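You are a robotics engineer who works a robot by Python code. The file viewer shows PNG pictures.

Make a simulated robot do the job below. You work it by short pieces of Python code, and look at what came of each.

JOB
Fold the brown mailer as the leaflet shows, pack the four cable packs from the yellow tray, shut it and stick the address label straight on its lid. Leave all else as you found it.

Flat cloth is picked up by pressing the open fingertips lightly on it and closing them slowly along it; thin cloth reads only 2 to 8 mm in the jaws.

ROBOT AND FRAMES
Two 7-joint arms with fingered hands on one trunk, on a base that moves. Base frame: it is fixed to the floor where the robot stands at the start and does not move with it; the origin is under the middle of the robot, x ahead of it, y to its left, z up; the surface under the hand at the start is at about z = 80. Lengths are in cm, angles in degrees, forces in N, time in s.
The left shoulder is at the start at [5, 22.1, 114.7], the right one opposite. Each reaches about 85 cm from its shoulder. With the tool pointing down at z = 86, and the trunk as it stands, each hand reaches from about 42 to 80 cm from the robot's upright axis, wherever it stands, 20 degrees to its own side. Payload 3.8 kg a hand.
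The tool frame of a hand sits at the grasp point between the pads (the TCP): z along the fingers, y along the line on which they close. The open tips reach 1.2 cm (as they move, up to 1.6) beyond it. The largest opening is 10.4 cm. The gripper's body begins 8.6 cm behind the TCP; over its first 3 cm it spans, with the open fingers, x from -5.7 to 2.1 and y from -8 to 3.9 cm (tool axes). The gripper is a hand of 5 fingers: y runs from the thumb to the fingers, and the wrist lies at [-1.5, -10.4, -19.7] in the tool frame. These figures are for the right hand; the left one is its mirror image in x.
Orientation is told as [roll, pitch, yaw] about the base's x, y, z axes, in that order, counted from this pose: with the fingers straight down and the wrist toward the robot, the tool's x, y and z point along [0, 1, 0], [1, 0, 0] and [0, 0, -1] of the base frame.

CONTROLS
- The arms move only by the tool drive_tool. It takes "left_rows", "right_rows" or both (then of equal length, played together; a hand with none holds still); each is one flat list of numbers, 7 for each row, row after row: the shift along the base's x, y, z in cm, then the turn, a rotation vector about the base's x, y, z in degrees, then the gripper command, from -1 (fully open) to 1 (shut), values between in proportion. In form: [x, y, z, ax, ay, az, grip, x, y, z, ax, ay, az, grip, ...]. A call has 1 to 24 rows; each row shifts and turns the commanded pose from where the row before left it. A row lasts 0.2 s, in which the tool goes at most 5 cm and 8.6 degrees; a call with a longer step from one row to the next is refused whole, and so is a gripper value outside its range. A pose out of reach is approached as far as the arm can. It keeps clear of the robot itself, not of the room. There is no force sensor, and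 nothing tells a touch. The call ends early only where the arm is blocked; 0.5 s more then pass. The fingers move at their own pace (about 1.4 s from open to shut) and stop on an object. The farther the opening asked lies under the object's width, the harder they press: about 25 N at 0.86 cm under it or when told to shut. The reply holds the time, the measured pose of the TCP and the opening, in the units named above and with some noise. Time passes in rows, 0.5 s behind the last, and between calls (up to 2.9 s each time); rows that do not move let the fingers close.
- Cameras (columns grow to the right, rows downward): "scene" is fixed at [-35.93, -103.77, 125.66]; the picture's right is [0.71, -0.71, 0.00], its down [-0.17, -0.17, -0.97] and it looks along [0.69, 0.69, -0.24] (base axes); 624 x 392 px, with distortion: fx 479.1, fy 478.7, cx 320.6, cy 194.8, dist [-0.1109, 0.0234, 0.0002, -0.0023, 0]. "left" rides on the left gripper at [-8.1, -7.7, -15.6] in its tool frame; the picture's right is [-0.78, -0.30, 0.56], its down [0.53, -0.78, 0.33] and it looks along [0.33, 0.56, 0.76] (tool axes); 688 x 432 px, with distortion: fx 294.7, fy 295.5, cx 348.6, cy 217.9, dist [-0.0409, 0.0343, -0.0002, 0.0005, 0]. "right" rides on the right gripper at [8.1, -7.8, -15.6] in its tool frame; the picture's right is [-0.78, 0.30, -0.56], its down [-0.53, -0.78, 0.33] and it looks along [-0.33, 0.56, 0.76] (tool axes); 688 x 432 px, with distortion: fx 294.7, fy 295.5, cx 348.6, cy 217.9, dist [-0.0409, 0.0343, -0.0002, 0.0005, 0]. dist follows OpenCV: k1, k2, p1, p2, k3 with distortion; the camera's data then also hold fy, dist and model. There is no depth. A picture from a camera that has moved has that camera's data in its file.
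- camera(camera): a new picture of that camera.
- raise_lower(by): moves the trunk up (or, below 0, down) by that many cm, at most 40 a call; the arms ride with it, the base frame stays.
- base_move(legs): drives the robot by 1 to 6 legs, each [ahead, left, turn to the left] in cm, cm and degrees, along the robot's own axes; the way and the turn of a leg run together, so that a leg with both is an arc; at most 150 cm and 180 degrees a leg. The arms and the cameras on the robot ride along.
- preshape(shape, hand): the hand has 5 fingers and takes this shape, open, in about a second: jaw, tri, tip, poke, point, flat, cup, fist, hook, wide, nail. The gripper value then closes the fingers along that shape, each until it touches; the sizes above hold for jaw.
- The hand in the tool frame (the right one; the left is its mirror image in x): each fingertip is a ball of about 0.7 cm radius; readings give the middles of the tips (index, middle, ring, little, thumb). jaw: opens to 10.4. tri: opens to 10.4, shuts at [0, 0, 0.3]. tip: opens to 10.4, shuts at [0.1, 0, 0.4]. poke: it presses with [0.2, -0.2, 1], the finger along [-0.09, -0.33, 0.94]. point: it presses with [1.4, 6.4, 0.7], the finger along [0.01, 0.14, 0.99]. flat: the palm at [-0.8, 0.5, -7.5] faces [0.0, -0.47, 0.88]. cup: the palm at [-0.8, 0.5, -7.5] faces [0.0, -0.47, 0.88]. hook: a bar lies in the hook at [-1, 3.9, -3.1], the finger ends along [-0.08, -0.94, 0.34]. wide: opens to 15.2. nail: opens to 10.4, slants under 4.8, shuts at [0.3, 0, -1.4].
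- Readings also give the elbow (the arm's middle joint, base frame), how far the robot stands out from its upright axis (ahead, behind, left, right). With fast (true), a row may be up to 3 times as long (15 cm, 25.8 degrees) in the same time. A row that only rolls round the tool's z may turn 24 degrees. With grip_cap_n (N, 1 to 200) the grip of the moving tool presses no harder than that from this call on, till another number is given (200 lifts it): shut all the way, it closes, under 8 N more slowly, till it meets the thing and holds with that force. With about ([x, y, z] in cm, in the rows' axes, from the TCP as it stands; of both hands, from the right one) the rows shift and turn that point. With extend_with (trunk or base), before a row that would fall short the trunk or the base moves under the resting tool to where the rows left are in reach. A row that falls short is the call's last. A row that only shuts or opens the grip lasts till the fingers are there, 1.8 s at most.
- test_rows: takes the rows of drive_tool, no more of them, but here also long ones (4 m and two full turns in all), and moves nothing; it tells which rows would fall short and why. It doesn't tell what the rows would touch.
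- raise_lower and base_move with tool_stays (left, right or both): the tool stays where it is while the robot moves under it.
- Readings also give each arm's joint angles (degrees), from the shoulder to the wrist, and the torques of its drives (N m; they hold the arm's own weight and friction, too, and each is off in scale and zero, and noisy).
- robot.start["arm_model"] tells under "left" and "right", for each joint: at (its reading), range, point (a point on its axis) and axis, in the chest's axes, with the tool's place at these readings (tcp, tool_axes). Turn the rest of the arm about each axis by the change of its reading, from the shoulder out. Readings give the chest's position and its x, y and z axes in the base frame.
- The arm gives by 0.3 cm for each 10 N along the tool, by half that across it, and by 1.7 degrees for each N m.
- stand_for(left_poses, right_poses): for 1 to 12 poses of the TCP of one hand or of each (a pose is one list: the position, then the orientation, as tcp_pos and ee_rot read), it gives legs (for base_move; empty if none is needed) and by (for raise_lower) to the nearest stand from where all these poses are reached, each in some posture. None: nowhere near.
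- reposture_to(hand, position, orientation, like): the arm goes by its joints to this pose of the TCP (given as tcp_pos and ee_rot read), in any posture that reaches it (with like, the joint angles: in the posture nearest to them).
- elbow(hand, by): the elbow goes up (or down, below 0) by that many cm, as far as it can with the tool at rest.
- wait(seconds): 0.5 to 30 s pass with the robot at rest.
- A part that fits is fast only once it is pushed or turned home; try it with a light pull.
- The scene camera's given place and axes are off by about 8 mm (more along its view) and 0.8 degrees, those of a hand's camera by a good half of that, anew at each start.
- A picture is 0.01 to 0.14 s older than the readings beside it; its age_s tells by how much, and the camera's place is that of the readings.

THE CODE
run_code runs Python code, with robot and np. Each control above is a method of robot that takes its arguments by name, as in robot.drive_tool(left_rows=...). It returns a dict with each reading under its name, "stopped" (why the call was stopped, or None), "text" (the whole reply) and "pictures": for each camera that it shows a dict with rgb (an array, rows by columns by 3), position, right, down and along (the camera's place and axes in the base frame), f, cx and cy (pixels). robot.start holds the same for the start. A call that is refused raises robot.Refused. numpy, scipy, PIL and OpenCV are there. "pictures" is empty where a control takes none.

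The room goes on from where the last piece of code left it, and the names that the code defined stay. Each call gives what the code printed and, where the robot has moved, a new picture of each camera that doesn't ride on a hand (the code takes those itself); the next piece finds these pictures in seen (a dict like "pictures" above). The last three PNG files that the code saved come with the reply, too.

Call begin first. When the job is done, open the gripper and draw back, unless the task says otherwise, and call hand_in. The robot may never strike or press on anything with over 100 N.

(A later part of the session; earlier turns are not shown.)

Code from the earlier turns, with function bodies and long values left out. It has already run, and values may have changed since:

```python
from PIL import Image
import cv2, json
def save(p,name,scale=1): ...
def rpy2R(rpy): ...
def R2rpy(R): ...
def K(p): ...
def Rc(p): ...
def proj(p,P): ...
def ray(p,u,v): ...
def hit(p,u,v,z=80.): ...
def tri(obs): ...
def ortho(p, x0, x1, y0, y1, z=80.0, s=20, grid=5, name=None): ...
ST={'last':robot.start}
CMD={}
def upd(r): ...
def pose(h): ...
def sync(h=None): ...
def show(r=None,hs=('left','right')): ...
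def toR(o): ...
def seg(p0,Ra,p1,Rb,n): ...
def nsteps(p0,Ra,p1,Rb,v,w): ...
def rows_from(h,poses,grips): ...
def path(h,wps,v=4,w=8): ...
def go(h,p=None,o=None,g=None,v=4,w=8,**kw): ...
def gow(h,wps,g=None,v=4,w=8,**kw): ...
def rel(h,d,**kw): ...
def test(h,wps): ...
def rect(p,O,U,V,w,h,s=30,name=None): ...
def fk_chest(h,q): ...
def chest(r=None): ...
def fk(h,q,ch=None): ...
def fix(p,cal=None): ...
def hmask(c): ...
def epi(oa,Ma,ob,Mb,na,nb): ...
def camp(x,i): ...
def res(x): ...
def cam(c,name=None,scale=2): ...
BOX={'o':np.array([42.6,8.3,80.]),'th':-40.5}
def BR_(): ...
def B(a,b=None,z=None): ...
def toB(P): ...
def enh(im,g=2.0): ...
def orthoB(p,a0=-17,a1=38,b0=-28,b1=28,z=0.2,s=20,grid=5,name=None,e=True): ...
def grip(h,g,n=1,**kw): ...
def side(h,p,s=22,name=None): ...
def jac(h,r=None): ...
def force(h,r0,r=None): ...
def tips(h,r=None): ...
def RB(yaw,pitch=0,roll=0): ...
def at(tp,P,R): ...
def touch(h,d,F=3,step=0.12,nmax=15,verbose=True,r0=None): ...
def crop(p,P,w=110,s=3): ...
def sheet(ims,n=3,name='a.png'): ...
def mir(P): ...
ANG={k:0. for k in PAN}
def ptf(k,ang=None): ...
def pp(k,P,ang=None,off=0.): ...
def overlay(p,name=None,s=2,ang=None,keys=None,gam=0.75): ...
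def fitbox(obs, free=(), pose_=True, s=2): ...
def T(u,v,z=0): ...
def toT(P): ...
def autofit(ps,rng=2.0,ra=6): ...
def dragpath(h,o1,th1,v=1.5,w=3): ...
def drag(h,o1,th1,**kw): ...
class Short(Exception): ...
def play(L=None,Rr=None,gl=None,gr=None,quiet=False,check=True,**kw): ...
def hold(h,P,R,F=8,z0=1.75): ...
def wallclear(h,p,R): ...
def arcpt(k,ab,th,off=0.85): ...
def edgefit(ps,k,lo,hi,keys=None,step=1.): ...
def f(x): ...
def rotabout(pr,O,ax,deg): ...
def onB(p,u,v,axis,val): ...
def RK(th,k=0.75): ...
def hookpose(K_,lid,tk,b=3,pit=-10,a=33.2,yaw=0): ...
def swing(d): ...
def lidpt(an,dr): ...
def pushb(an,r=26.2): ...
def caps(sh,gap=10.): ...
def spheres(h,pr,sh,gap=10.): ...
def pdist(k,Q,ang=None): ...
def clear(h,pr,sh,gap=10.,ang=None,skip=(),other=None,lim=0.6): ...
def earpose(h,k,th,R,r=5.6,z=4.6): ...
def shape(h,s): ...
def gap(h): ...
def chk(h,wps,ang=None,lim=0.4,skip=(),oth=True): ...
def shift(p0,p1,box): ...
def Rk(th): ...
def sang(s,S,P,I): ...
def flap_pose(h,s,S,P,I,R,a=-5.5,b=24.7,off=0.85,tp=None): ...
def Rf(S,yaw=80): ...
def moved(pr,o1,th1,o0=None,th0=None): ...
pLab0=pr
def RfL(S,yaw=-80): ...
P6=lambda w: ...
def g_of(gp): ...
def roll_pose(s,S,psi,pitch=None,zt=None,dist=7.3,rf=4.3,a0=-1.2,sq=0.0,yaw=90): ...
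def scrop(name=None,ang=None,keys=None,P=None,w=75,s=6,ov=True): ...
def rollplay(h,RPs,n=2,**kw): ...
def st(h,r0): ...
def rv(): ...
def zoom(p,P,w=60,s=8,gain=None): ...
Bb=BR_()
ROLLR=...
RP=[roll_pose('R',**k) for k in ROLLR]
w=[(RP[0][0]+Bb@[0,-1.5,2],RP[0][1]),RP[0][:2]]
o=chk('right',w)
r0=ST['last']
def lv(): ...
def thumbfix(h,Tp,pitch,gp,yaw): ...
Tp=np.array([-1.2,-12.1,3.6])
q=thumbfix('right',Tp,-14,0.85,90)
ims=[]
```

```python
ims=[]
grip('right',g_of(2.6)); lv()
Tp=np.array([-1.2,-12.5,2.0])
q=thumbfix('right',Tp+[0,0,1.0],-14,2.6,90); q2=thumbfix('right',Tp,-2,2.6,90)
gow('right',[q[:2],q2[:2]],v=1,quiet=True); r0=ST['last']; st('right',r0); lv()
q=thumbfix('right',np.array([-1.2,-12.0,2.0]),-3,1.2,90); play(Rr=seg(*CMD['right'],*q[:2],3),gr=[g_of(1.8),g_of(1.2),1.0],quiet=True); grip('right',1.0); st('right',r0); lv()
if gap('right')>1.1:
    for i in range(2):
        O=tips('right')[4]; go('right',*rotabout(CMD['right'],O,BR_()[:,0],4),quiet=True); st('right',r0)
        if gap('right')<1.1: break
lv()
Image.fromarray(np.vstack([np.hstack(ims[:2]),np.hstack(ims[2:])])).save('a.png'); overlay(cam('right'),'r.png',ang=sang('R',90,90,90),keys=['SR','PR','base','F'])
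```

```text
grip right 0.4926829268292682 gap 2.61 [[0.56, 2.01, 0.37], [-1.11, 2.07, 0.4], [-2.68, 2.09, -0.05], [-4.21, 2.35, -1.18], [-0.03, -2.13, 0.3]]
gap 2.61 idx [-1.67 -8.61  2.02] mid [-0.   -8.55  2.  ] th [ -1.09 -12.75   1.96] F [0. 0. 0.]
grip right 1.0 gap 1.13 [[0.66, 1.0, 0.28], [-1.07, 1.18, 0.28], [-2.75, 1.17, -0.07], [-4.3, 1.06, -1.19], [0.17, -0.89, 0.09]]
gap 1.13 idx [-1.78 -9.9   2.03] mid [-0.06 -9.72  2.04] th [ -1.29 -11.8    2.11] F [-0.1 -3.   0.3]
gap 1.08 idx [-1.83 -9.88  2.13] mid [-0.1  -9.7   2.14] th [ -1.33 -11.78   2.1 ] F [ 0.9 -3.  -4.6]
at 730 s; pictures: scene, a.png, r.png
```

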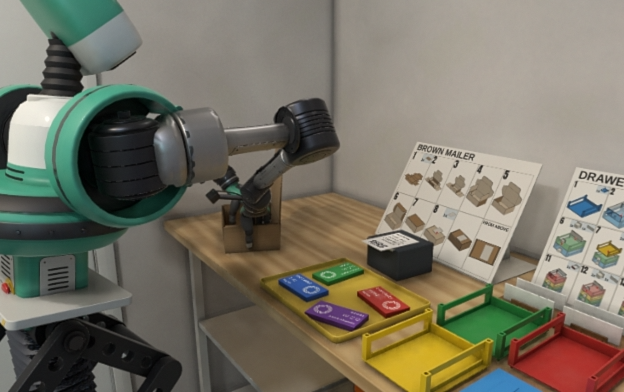

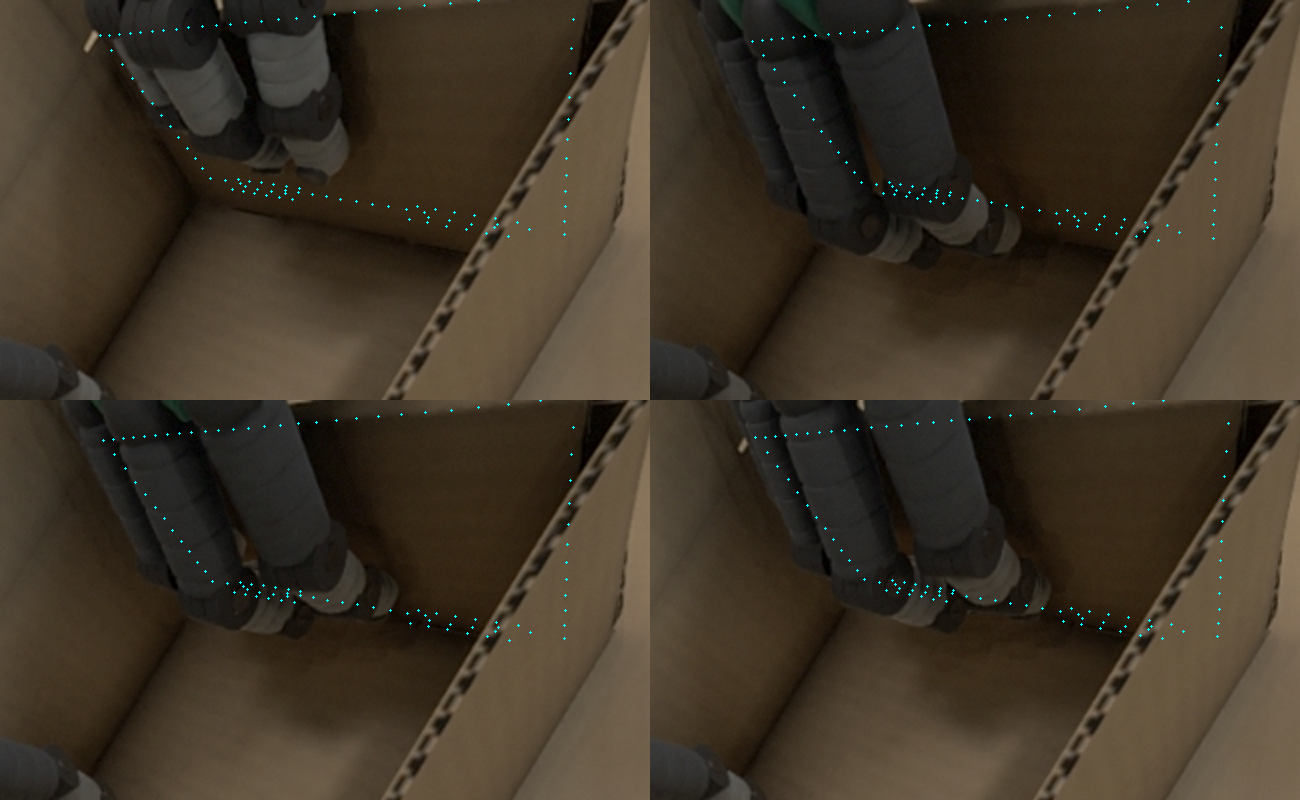

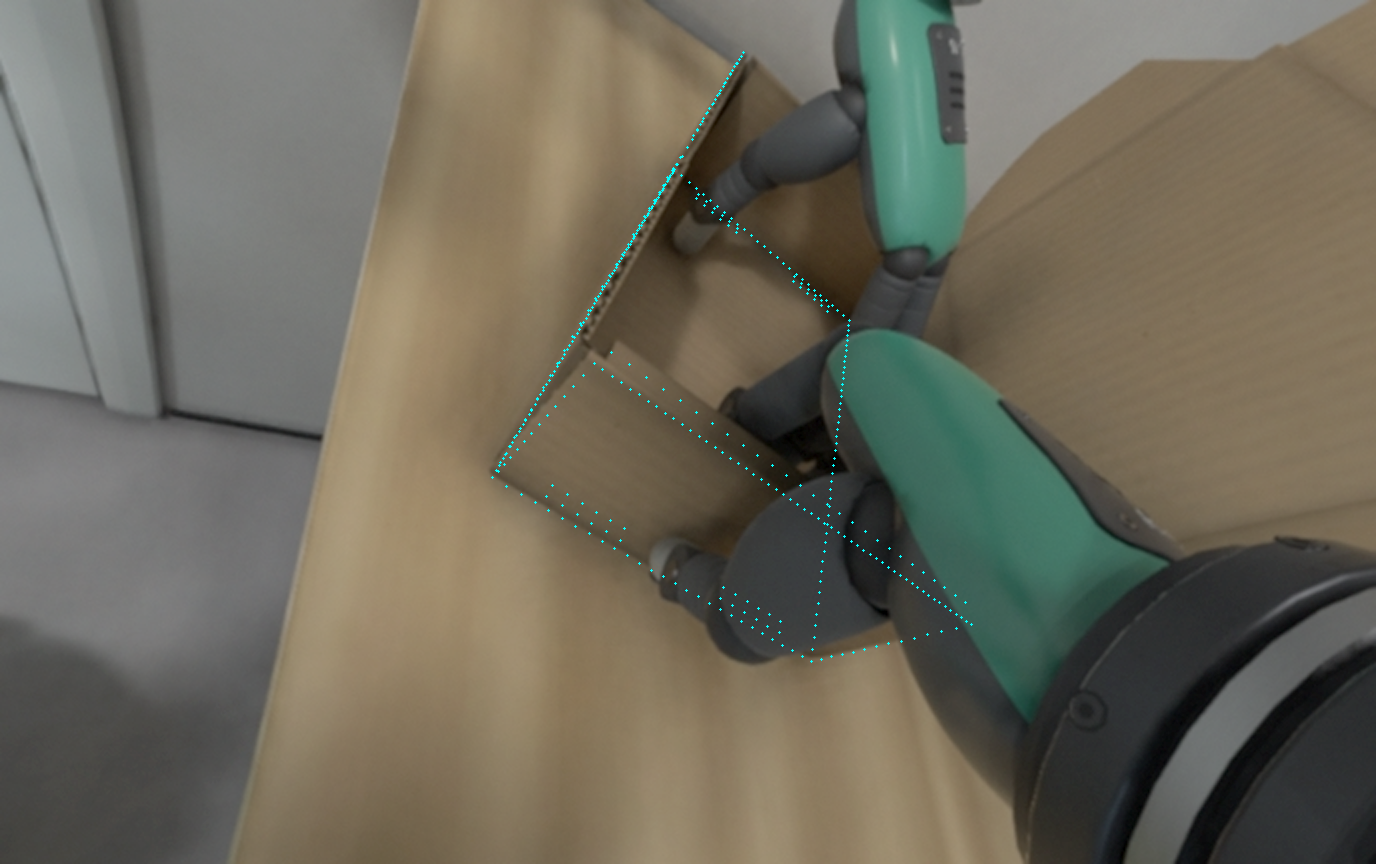

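```python
grip('right',g_of(1.7)); go('right',CMD['right'][0]+BR_()@[0,0.2,-0.3],None,quiet=True); r0=ST['last']
grip('right',1.0); st('right',r0)
O=tips('right')[4]; go('right',*rotabout(CMD['right'],O,BR_()[:,0],-7),quiet=True); st('right',r0)
grip('right',g_of(3.0))
w=[(CMD['right'][0]+[0,0,8.5],None),(B(-1,-18,13),RB(85,-10))]
ANG.update(SR=90,PR=90,IR=90); chk('right',w); gow('right',w,v=2.5)
def enh(p,box,name,g=2.2,s=4):
    x0,x1,y0,y1=box; im=np.clip(p['rgb'][y0:y1,x0:x1].astype(float)*g,0,255).astype(np.uint8); Image.fromarray(cv2.resize(im,None,fx=s,fy=s,interpolation=cv2.INTER_CUBIC)).save(name)
pl=cam('left'); enh(pl,(290,610,0,170),'l.png'); pr=cam('right'); overlay(pr,'r.png',keys=['base','F','K','SR','PR','PL'])
```

```text
grip right 0.6682926829268292 gap 1.86 [[0.71, 1.22, 0.33], [-1.08, 1.18, 0.33], [-2.79, 1.4, -0.08], [-4.29, 1.51, -1.22], [0.06, -1.2, -0.05]]
grip right 1.0 gap 0.79 [[0.61, 0.72, 0.45], [-1.09, 0.82, 0.46], [-2.73, 0.79, 0.01], [-4.28, 0.91, -1.17], [0.02, -1.82, 0.3]]
gap 0.79 idx [-1.67 -9.68  1.75] mid [ 0.03 -9.58  1.75] th [ -1.08 -12.22   1.59] F [-0.1  4.3 -0.7]
gap 0.15 idx [-1.74 -9.89  1.72] mid [ 0.06 -9.78  1.76] th [ -1.15 -11.68   1.9 ] F [-1.4  4.3  2.3]
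grip right 0.41463414634146334 gap 3.28 [[0.66, 2.15, 0.36], [-1.11, 2.18, 0.42], [-2.61, 2.31, -0.04], [-4.21, 2.52, -1.19], [0.03, -2.45, 0.23]]
  clear right {}
t 737.3 stopped None
  right [29.99, -11.12, 92.95] [-0.1, -10.3, 52.4] gap 3.28 err [-0.03 -0.06 -0.05] q [114.0, 35.9, -114.2, 116.5, 55.8, -34.7, 55.4] elb [15.69, -53.19, 120.81]
at 737 s; pictures: scene, l.png, r.png
```

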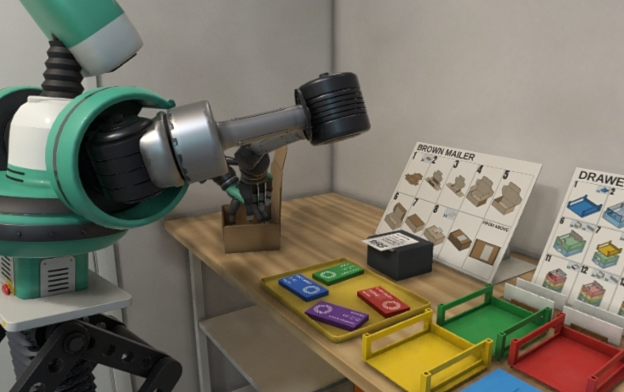

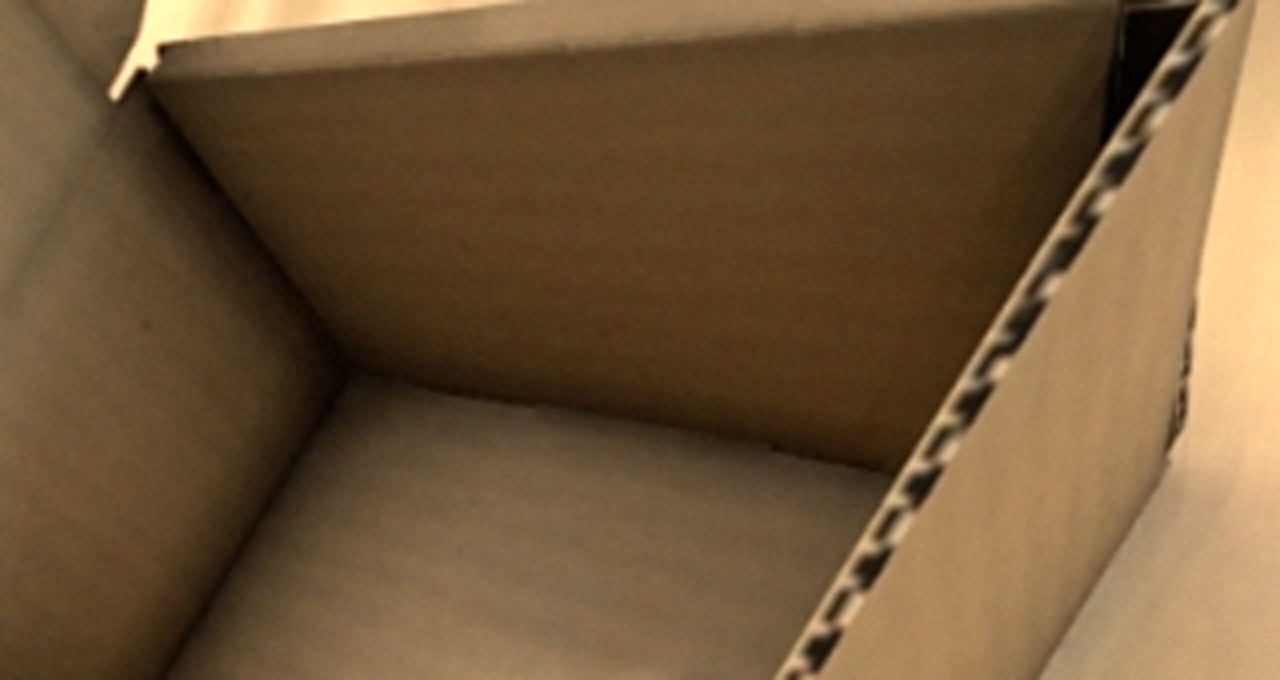

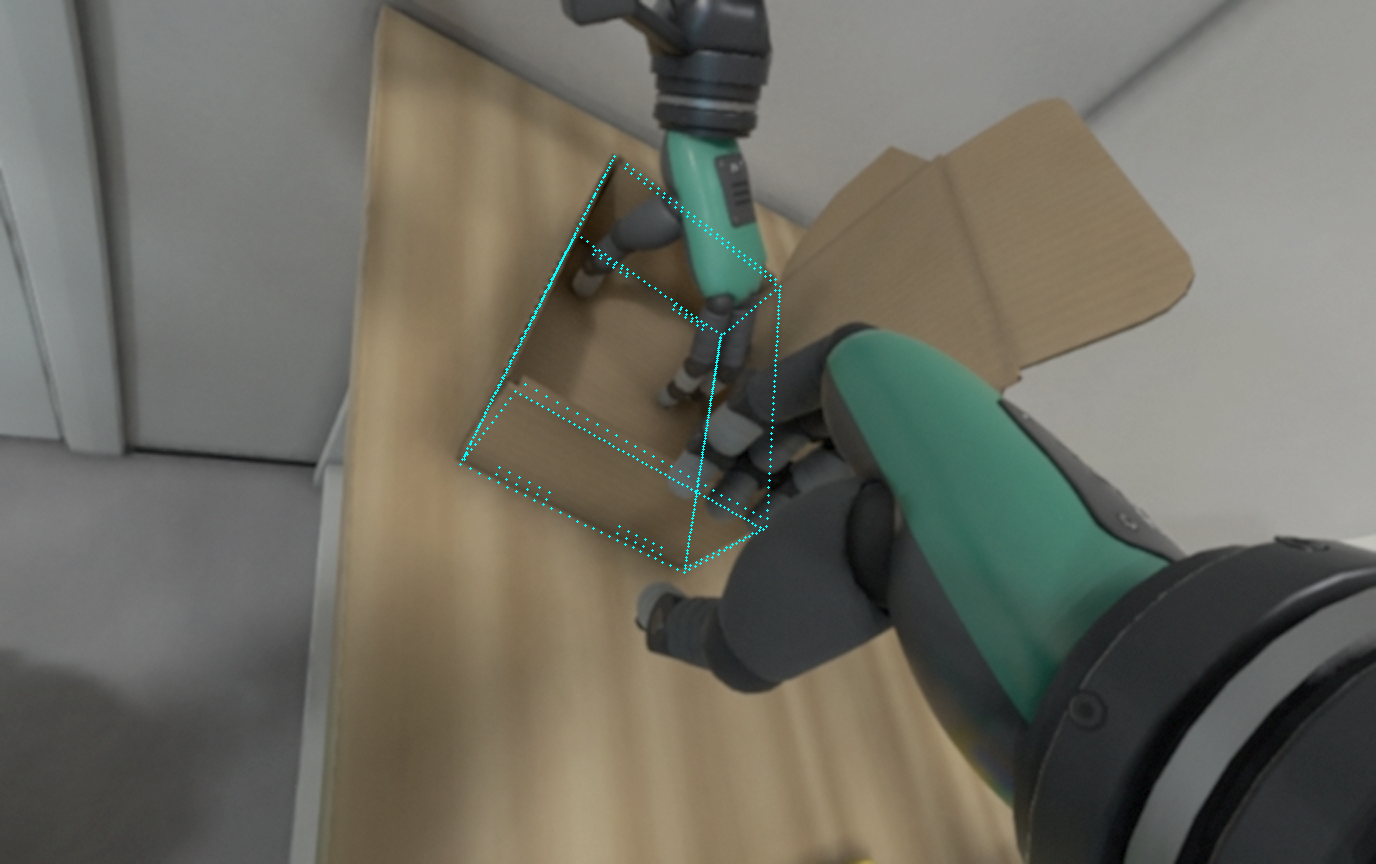

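```python
w=[(B(-1.2,3,2.5),None),(B(-2.5,3,12),None),(B(-7,8,15),RB(-15,-5))]
chk('left',w); print(test('left',w).split('\n')[0]); gow('left',w,v=3,quiet=True); print(toT(np.array(ST['last']['left_elbow'])).round(1))
pl=cam('left'); overlay(pl,'l.png')
grip('right',-1)
w=[([34,-24,97],[0,0,35]),([36,-45,98],[0,12,10])]
print(test('right',w).split('\n')[0]); gow('right',w,v=4)
pA=cam('right','r.png'); ortho(pA,12,56,-62,-22,z=81.8,s=22,name='a.png')
```

```text
clear left {'idx/base': 0.0, 'thumb/base': 0.1, 'fing/base': 0.0, 'fing/K': 0.3, 'TABLE/idx': 0.3}
every row is in reach
[-28.4  25.   31.8]
grip right -1 gap 9.86 [[0.55, 5.83, 0.25], [-1.07, 5.95, 0.37], [-2.75, 6.03, 0.1], [-4.29, 5.74, -1.88], [0.03, -5.93, 0.28]]
every row is in reach
t 747.9 stopped None
  right [36.0, -45.02, 97.84] [0.1, 12.0, 9.8] gap 9.82 err [ 0.   -0.02 -0.16] q [131.5, 70.3, -121.7, 108.0, 87.1, -65.4, 32.9] elb [2.9, -66.13, 120.7]
at 748 s; pictures: scene, l.png, r.png, a.png
```

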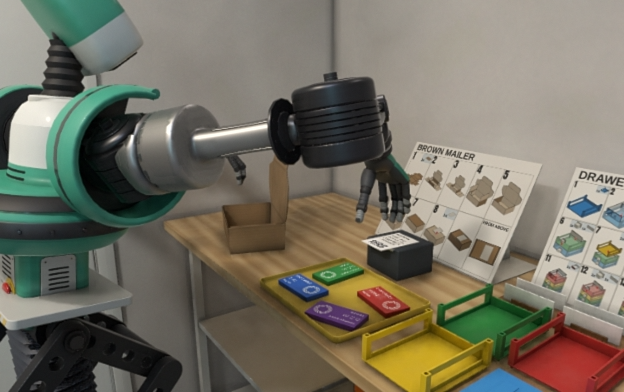

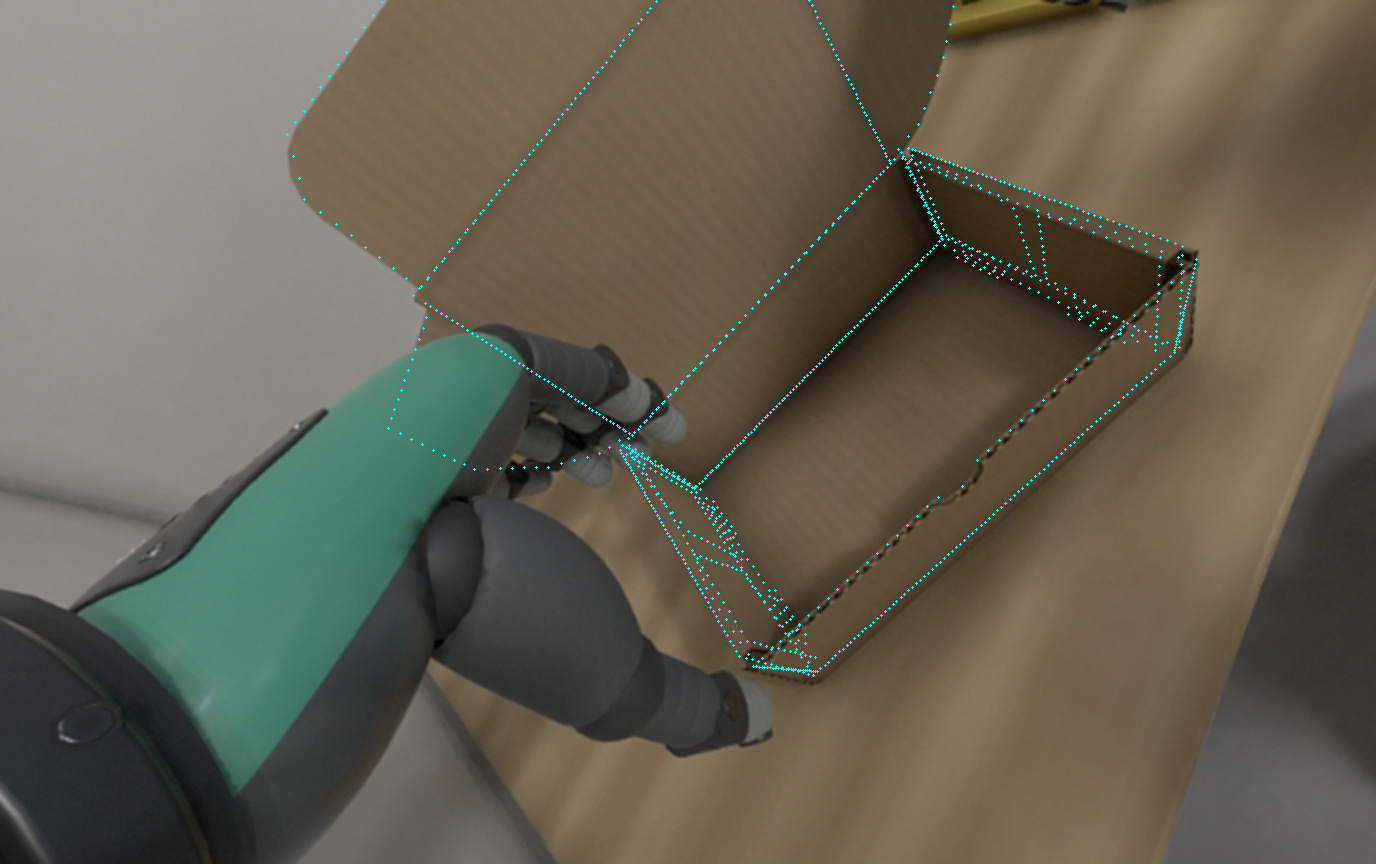

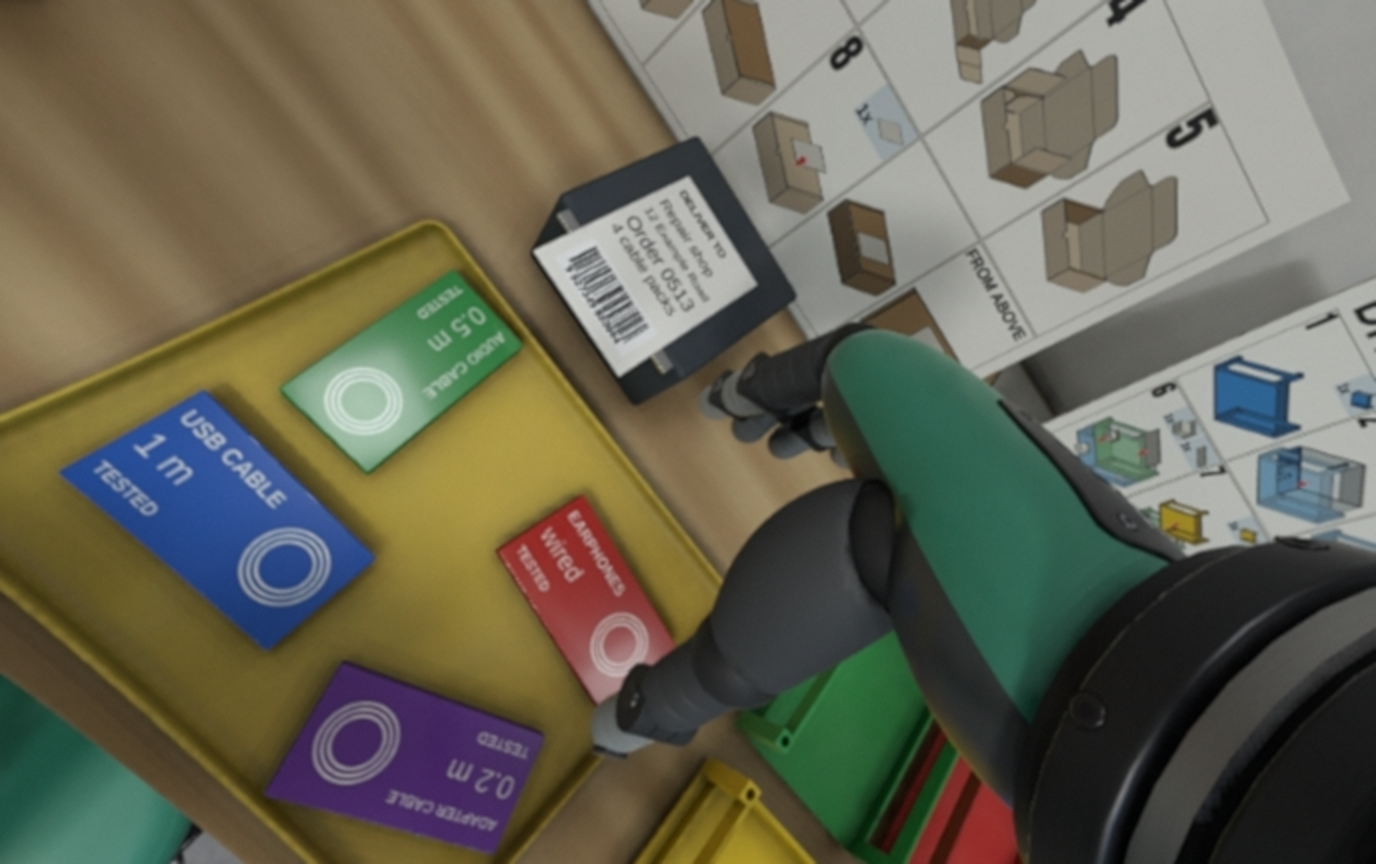

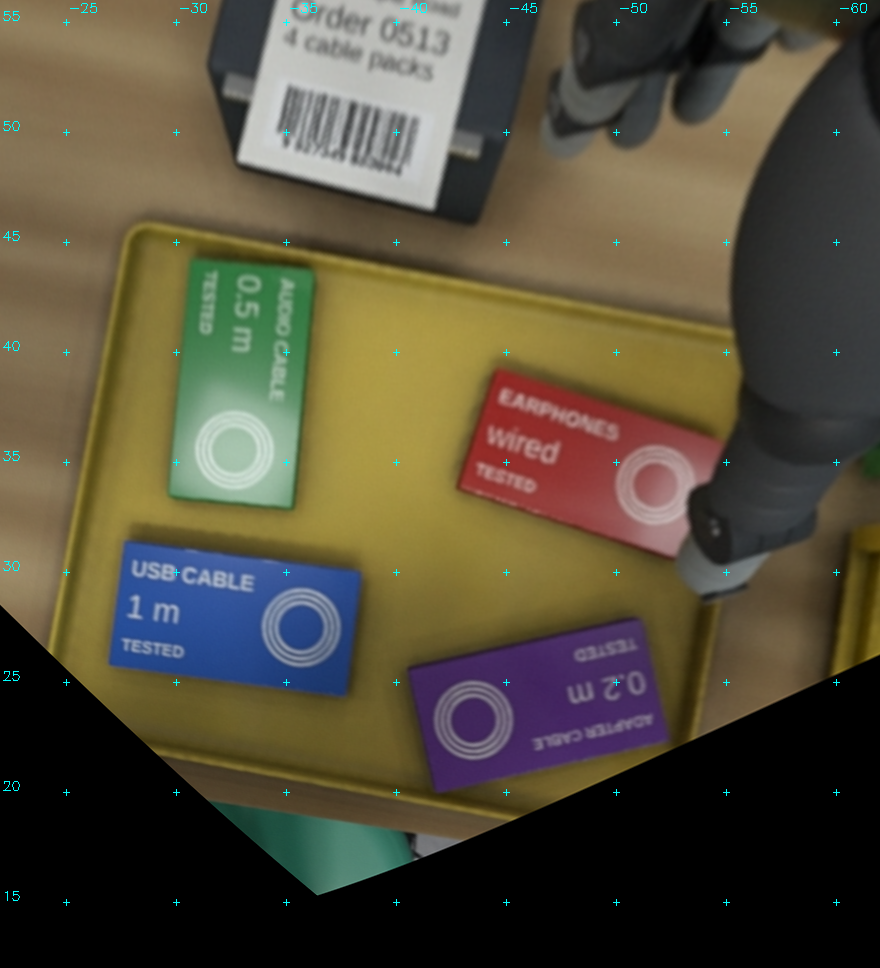

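```python
w=[([36,-38,97],[0,5,45]),([37,-33,92],[0,0,84])]
print(test('right',w+[([37.5,-32.8,81.6],[0,0,85])]).split('\n')[0]); gow('right',w,v=4)
pB=cam('right','r.png'); ortho(pB,18,52,-46,-20,z=81.8,s=26,name='a.png')
```

```text
every row is in reach
t 750.5 stopped None
  right [37.07, -33.06, 91.86] [0.1, -0.1, 84.1] gap 9.82 err [ 0.07 -0.06 -0.14] q [108.4, 55.3, -109.9, 90.1, 127.8, -55.6, -58.7] elb [10.35, -61.23, 117.74]
at 750 s; pictures: scene, r.png, a.png
```

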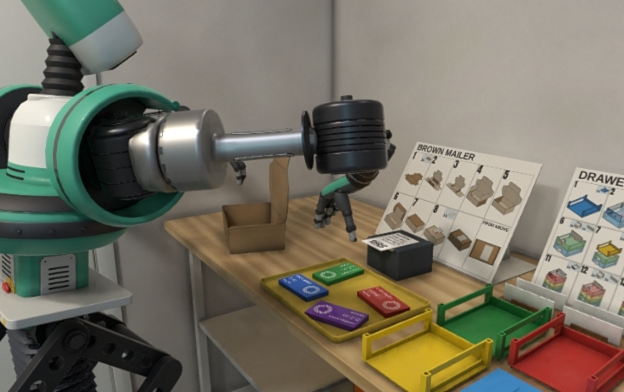

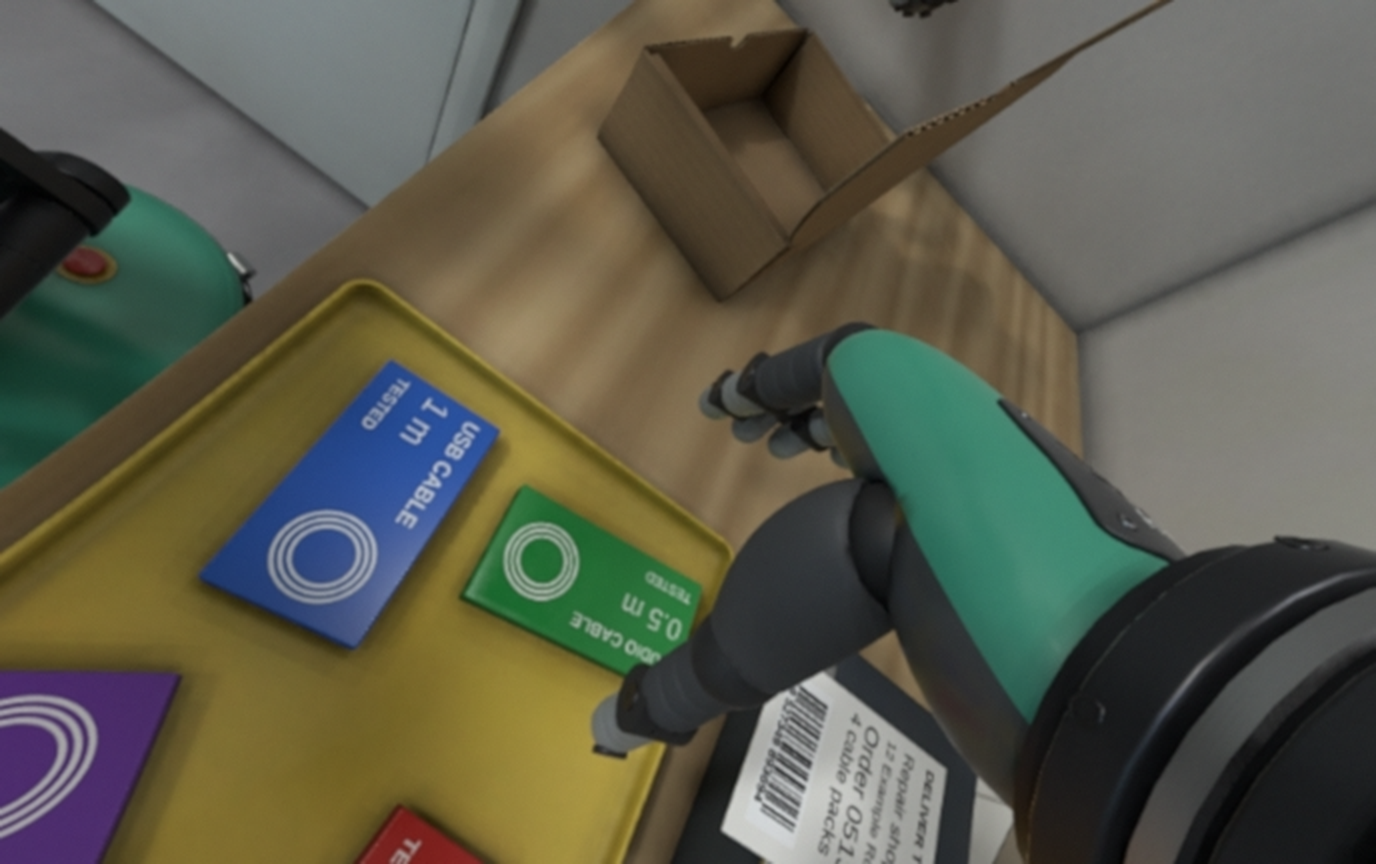

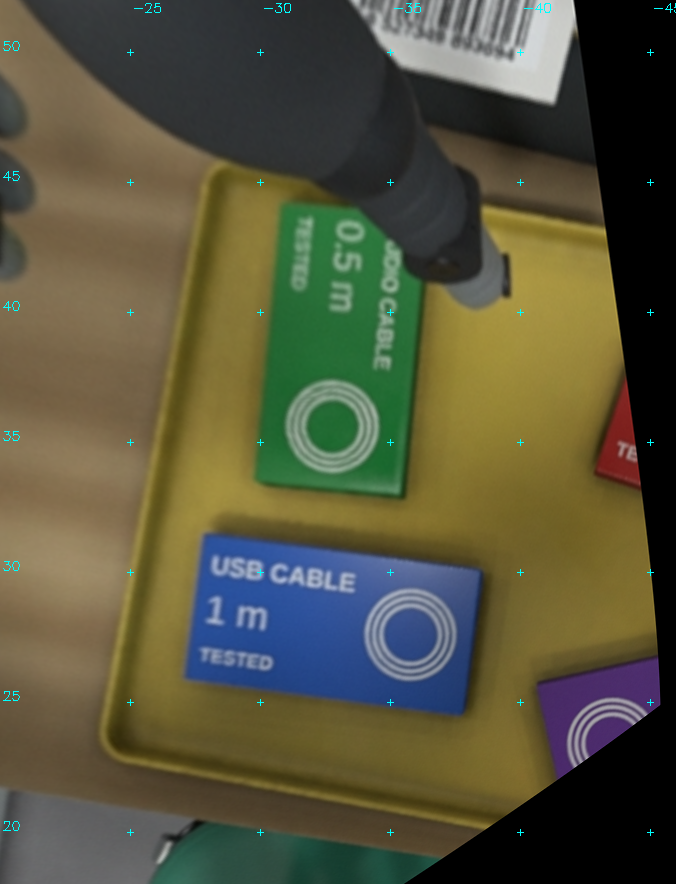

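```python
def tri2(obs): 
    X,r=tri([(p,(u+.5)/2-.5,(v+.5)/2-.5) for p,u,v in obs]); return X.round(2),r
print('green',tri2([(pLab0,235,780),(pA,282,389),(pB,523,486)]),tri2([(pLab0,346,847),(pA,368,470),(pB,462,597)]),tri2([(pLab0,421,574),(pA,456,270)]))
print('blue',tri2([(pA,205,391),(pB,499,430),(pLab0,137,817)]),tri2([(pA,374,558),(pB,353,645)]),tri2([(pA,271,648),(pB,200,578)]),tri2([(pA,60,471),(pB,392,361)]))
print('label',tri2([(pLab0,515,567),(pA,534,252)]),tri2([(pLab0,616,675),(pA,617,377),(pB,723,828)]),tri2([(pLab0,731,527),(pA,756,284)]),tri2([(pLab0,652,435),(pA,689,177),(pB,946,768)]))
def h2(p,u,v,z): return hit(p,(u+.5)/2-.5,(v+.5)/2-.5,z)
for b in (4.1,-4.1):
  for z in (1.6,3.2):
    print(b,z,clear('right',(B(0.1,b,z),RB(90)),'jaw',6.6,lim=0.8))
print(test('right',[(B(-3,-4,14),RB(90)),(B(0.1,4.1,10),RB(90)),(B(0.1,4.1,1.6),RB(90)),(B(0.1,-4.1,1.6),RB(90))]).split('\n')[0])
print(clear('right',(B(0.1,4.1,10),RB(90)),'jaw',6.6,other=(CMD['left'],'jaw',8.2),lim=0.8))
```

```text
green (array([ 33.59, -29.67,  81.35]), [0.01, 0.04, 0.04]) (array([ 33.05, -35.26,  81.21]), [0.05, 0.12, 0.11]) (array([ 44.33, -30.76,  81.75]), [0.02, 0.02])
blue (array([ 31.5 , -27.64,  81.35]), [0.08, 0.01, 0.07]) (array([ 29.99, -38.37,  81.4 ]), [0.02, 0.02]) (array([ 24.52, -37.76,  81.47]), [0.05, 0.05]) (array([ 25.86, -26.74,  81.11]), [0.09, 0.09])
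label (array([ 45.6 , -33.78,  87.46]), [0.03, 0.03]) (array([ 43.82, -41.06,  87.42]), [0.04, 0.12, 0.09]) (array([ 54.82, -43.77,  87.54]), [0.04, 0.04]) (array([ 56.62, -36.49,  87.53]), [0.01, 0.01, 0.0])
4.1 1.6 {'idx/base': 0.1, 'thumb/base': 0.2, 'fing/base': 0.1, 'idx/eFL': 0.6, 'idx/eKL': 0.7, 'fing/eKL': 0.4, 'idx/SL': 0.8, 'fing/SL': 0.8, 'fing/PL': 0.6, 'idx/IL': 0.1, 'fing/IL': 0.1, 'TABLE/idx': 0.4}
4.1 3.2 {'idx/eFL': 0.8, 'fing/eKL': 0.4, 'idx/SL': 0.8, 'fing/SL': 0.8, 'idx/PL': 0.2, 'fing/PL': 0.2, 'idx/IL': 0.1, 'fing/IL': 0.1}
-4.1 1.6 {'idx/base': 0.1, 'thumb/base': 0.2, 'fing/base': 0.1, 'j6/DR': 0.7, 'TABLE/idx': 0.4}
-4.1 3.2 {}
right hand would fall short: row 3 (row 3: joint 2 at its end (1 is at the shoulder); short by 5.3 cm and 0.0 degrees; another posture of the arm reaches the last pose; with extend_with the robot looks for a place from which the rows are in reach)
{'HAND palm/idx': -0.9}
at 750 s; pictures: scene
```

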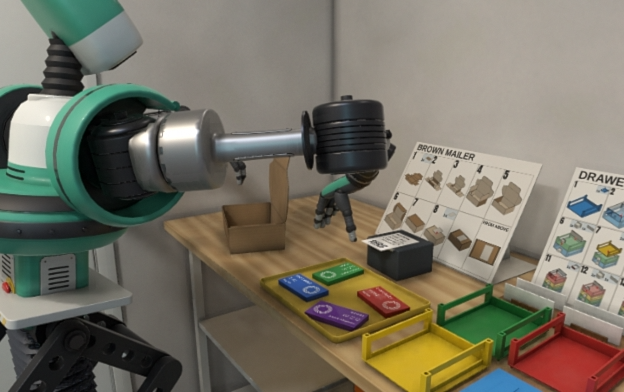

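```python
go('right',[35,-38,94],[0,0,70],v=3,quiet=True)
grip('left',0.2)
g0=(B(pp('F',(-11.8,-3.2))[0]),RB(-6,-6))
o1=np.array([38.5,-5.5,80]); th1=3
ws=[(g0[0]+[0,0,8],g0[1]),g0]
print(test('left',ws+[moved(g0,BOX['o']+(o1-BOX['o'])*f,BOX['th']+(th1-BOX['th'])*f) for f in (.25,.5,.75,1)]).split('\n')[0]); o=chk('left',ws)
assert min(o.values(),default=1)>0
gow('left',ws,v=3,quiet=True); grip('left',1.0); rel('left',[0,0,0.15],quiet=True)
drag('left',o1,th1)
rel('left',[0,0,-0.15],quiet=True); grip('left',0.2)
w=[(CMD['left'][0]+[0,0,6],None),(B(-9,12,15),RB(-25,-5))]
chk('left',w); print(test('left',w).split('\n')[0]); gow('left',w,v=3); print(toT(np.array(ST['last']['left_elbow'])).round(1))
pl=cam('left'); overlay(pl,'l.png',keys=['base','F','K','lid','PL','PR']); pr=cam('right'); overlay(pr,'r.png',keys=['base','F','K','lid','PL','PR'])
```

```text
grip left 0.2 gap 3.86 [[-0.58, 2.82, 0.32], [1.14, 2.71, 0.38], [2.71, 2.89, 0.09], [4.34, 3.1, -1.26], [-0.04, -2.8, 0.31]]
every row is in reach
  clear left {}
grip left 1.0 gap 0.08 [[-0.56, 0.76, 0.34], [1.27, 0.4, 0.33], [2.69, 0.12, -0.08], [4.34, 0.45, -1.22], [-0.17, -0.57, 0.23]]
t 761.0 stopped None
  left [31.01, -9.07, 84.94] [0.2, -6.1, -3.0] gap 0.09 err [-0.04  0.02  0.01] q [67.8, 43.1, -80.0, 119.8, 25.4, -75.2, 71.6] elb [4.45, 22.89, 103.99]
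grip left 0.2 gap 4.09 [[-0.49, 2.74, 0.38], [1.06, 2.82, 0.4], [2.77, 2.82, -0.04], [4.18, 3.16, -1.25], [-0.05, -2.86, 0.28]]
  clear left {}
every row is in reach
t 765.3 stopped None
  left [29.02, 5.94, 95.04] [0.0, -5.2, -21.9] gap 4.12 err [ 0.14 -0.07  0.04] q [74.0, 77.1, -67.6, 125.9, 68.1, -53.4, 26.2] elb [-7.67, 32.0, 112.83]
[-35.9  26.9  32.8]
at 765 s; pictures: scene, l.png, r.png
```

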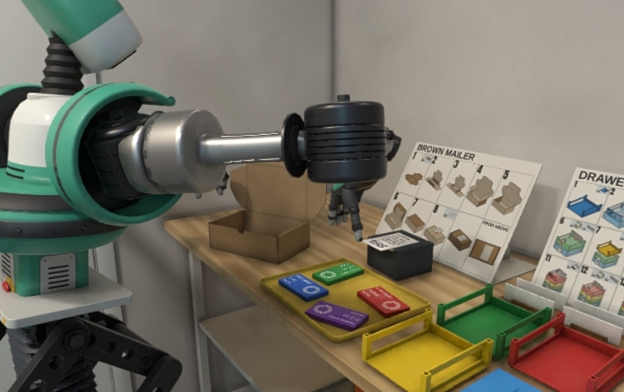

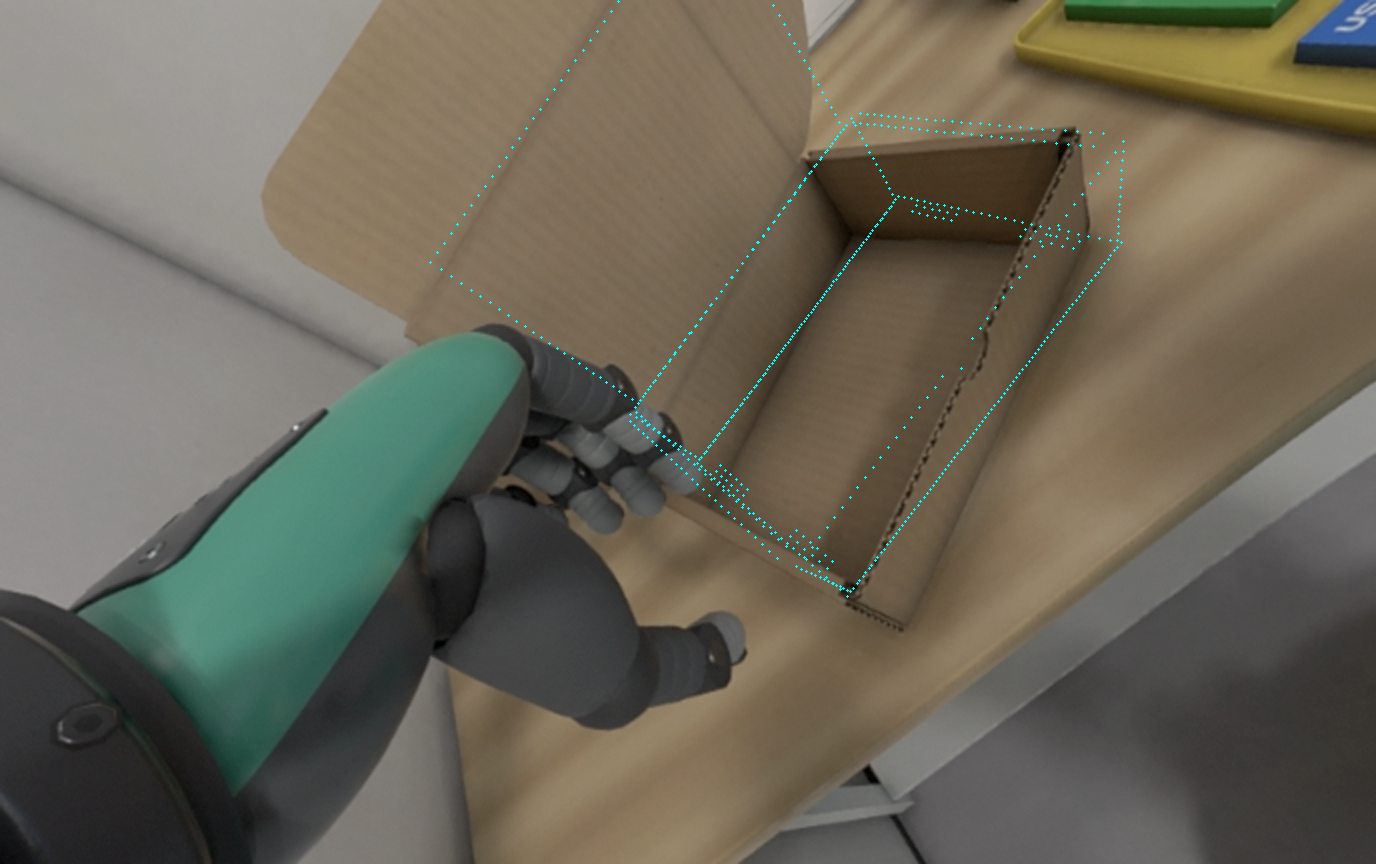

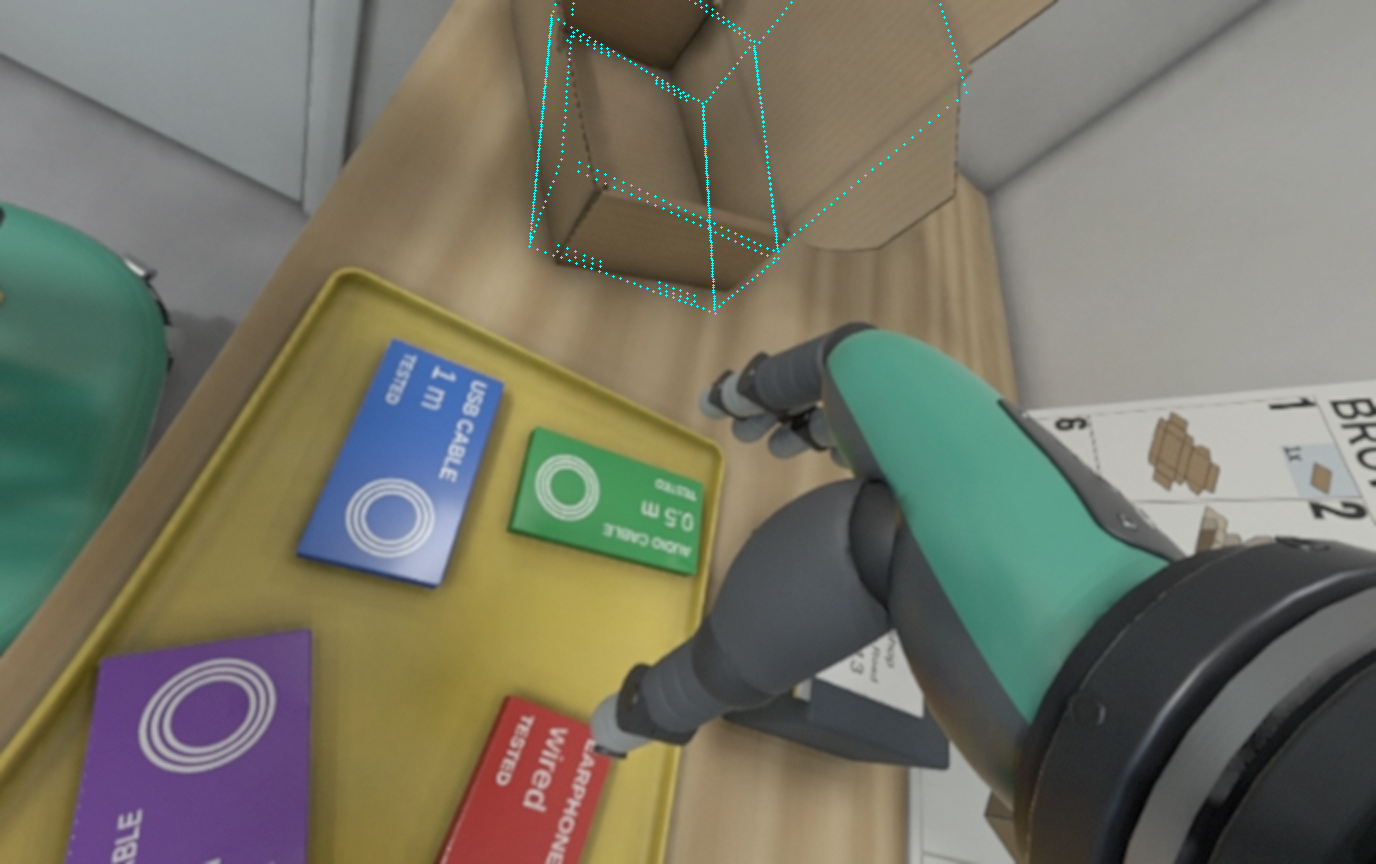

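```python
fitbox([(pl,'base',(-7.35,-11.4),1090,236),(pl,'F',(-14.3,-11),1076,133),(pl,'base',(-7.35,11.4),905,628),(pl,'base',(7.0,-10.5),853,236),(pl,'K',(14.2,-11),808,157),(pl,'lid',(28.1,10.2),405,332),
 (pr,'base',(-7.35,-11.4),556,263),(pr,'base',(7.35,-11.4),728,292),(pr,'F',(-14.3,-11),598,184),(pr,'K',(14.2,-11),790,233),(pr,'base',(7.0,10.5),672,68),(pr,'lid',(28.1,-10.2),971,70)],free=('F','K','lid'))
overlay(pl,'l.png',keys=['base','F','K','lid','PL','PR','DR','tuck']); overlay(pr,'r.png',keys=['base','F','K','lid','PL','PR','DR','tuck'])
def packfit(p,c,z=81.38):
    P=np.array([h2(p,u,v,z) for u,v in c]); cen=P.mean(0); e=np.array([P[1]-P[0],P[2]-P[1],P[3]-P[2],P[0]-P[3]]); L=np.linalg.norm(e,axis=1)
    i=0 if L[0]>L[1] else 1; d=e[i]-e[i+2]; return cen.round(2),round(float(np.degrees(np.arctan2(d[1],d[0]))),1),L.round(2)
print('green',packfit(pr,[(534,428),(706,481),(696,571),(510,528)]),packfit(pA,[(456,270),(523,345),(368,470),(282,389)]))
print('blue',packfit(pr,[(393,340),(504,381),(439,583),(298,551)]),packfit(pA,[(205,391),(374,558),(271,648),(60,471)]))
print('purple',packfit(pA,[(343,662),(544,735),(497,851),(268,795)]))
print('red',[h2(pA,u,v,81.38).round(2) for u,v in ((583,496),(499,549),(597,704))],[h2(pr,u,v,81.38).round(2) for u,v in ((510,696),)])
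print(test('right',[(B(-2,-8,13),RB(85)),(B(0.1,3.3,10),RB(90)),(B(0.1,3.3,1.4),RB(90)),(B(0.1,-4.6,1.4),RB(90))]).split('\n')[0])
print(clear('right',(B(0.1,3.3,10),RB(90)),'jaw',6.6,other=(CMD['left'],'jaw',4),lim=0.8))
```

```text
box [37.67 -4.43 80.  ] 15.7 {'F': np.float64(86.5), 'K': np.float64(89.5), 'lid': np.float64(-5.0)} res [ 0.1 -3.  -0.4 -1.1  0.   0.2 -0.6  0.1 -0.9 -0.8  0.9 -1.  -0.7 -1.9
  1.4 -1.9 -0.  -2.6 -0.8 -1.5 -0.9  2.3  1.3 -0.9]
green (array([ 38.71, -32.99,  81.38]), -3.8, array([11.19,  5.71, 11.03,  5.59])) (array([ 38.76, -32.93,  81.38]), 174.4, array([ 5.59, 10.86,  5.54, 10.98]))
blue (array([ 27.98, -32.69,  81.38]), -97.6, array([ 5.63, 10.89,  5.64, 10.75])) (array([ 27.92, -32.63,  81.38]), -97.4, array([10.83,  5.55, 11.02,  5.69]))
purple (array([ 23.95, -46.63,  81.38]), -77.2, array([10.89,  5.64, 10.94,  5.81]))
red [array([ 39.34, -44.74,  81.38]), array([ 34.03, -42.91,  81.38]), array([ 30.69, -52.85,  81.38])] [array([ 33.91, -42.99,  81.38])]
every row is in reach
{'HAND palm/idx': 1.4}
at 765 s; pictures: scene, l.png, r.png
```

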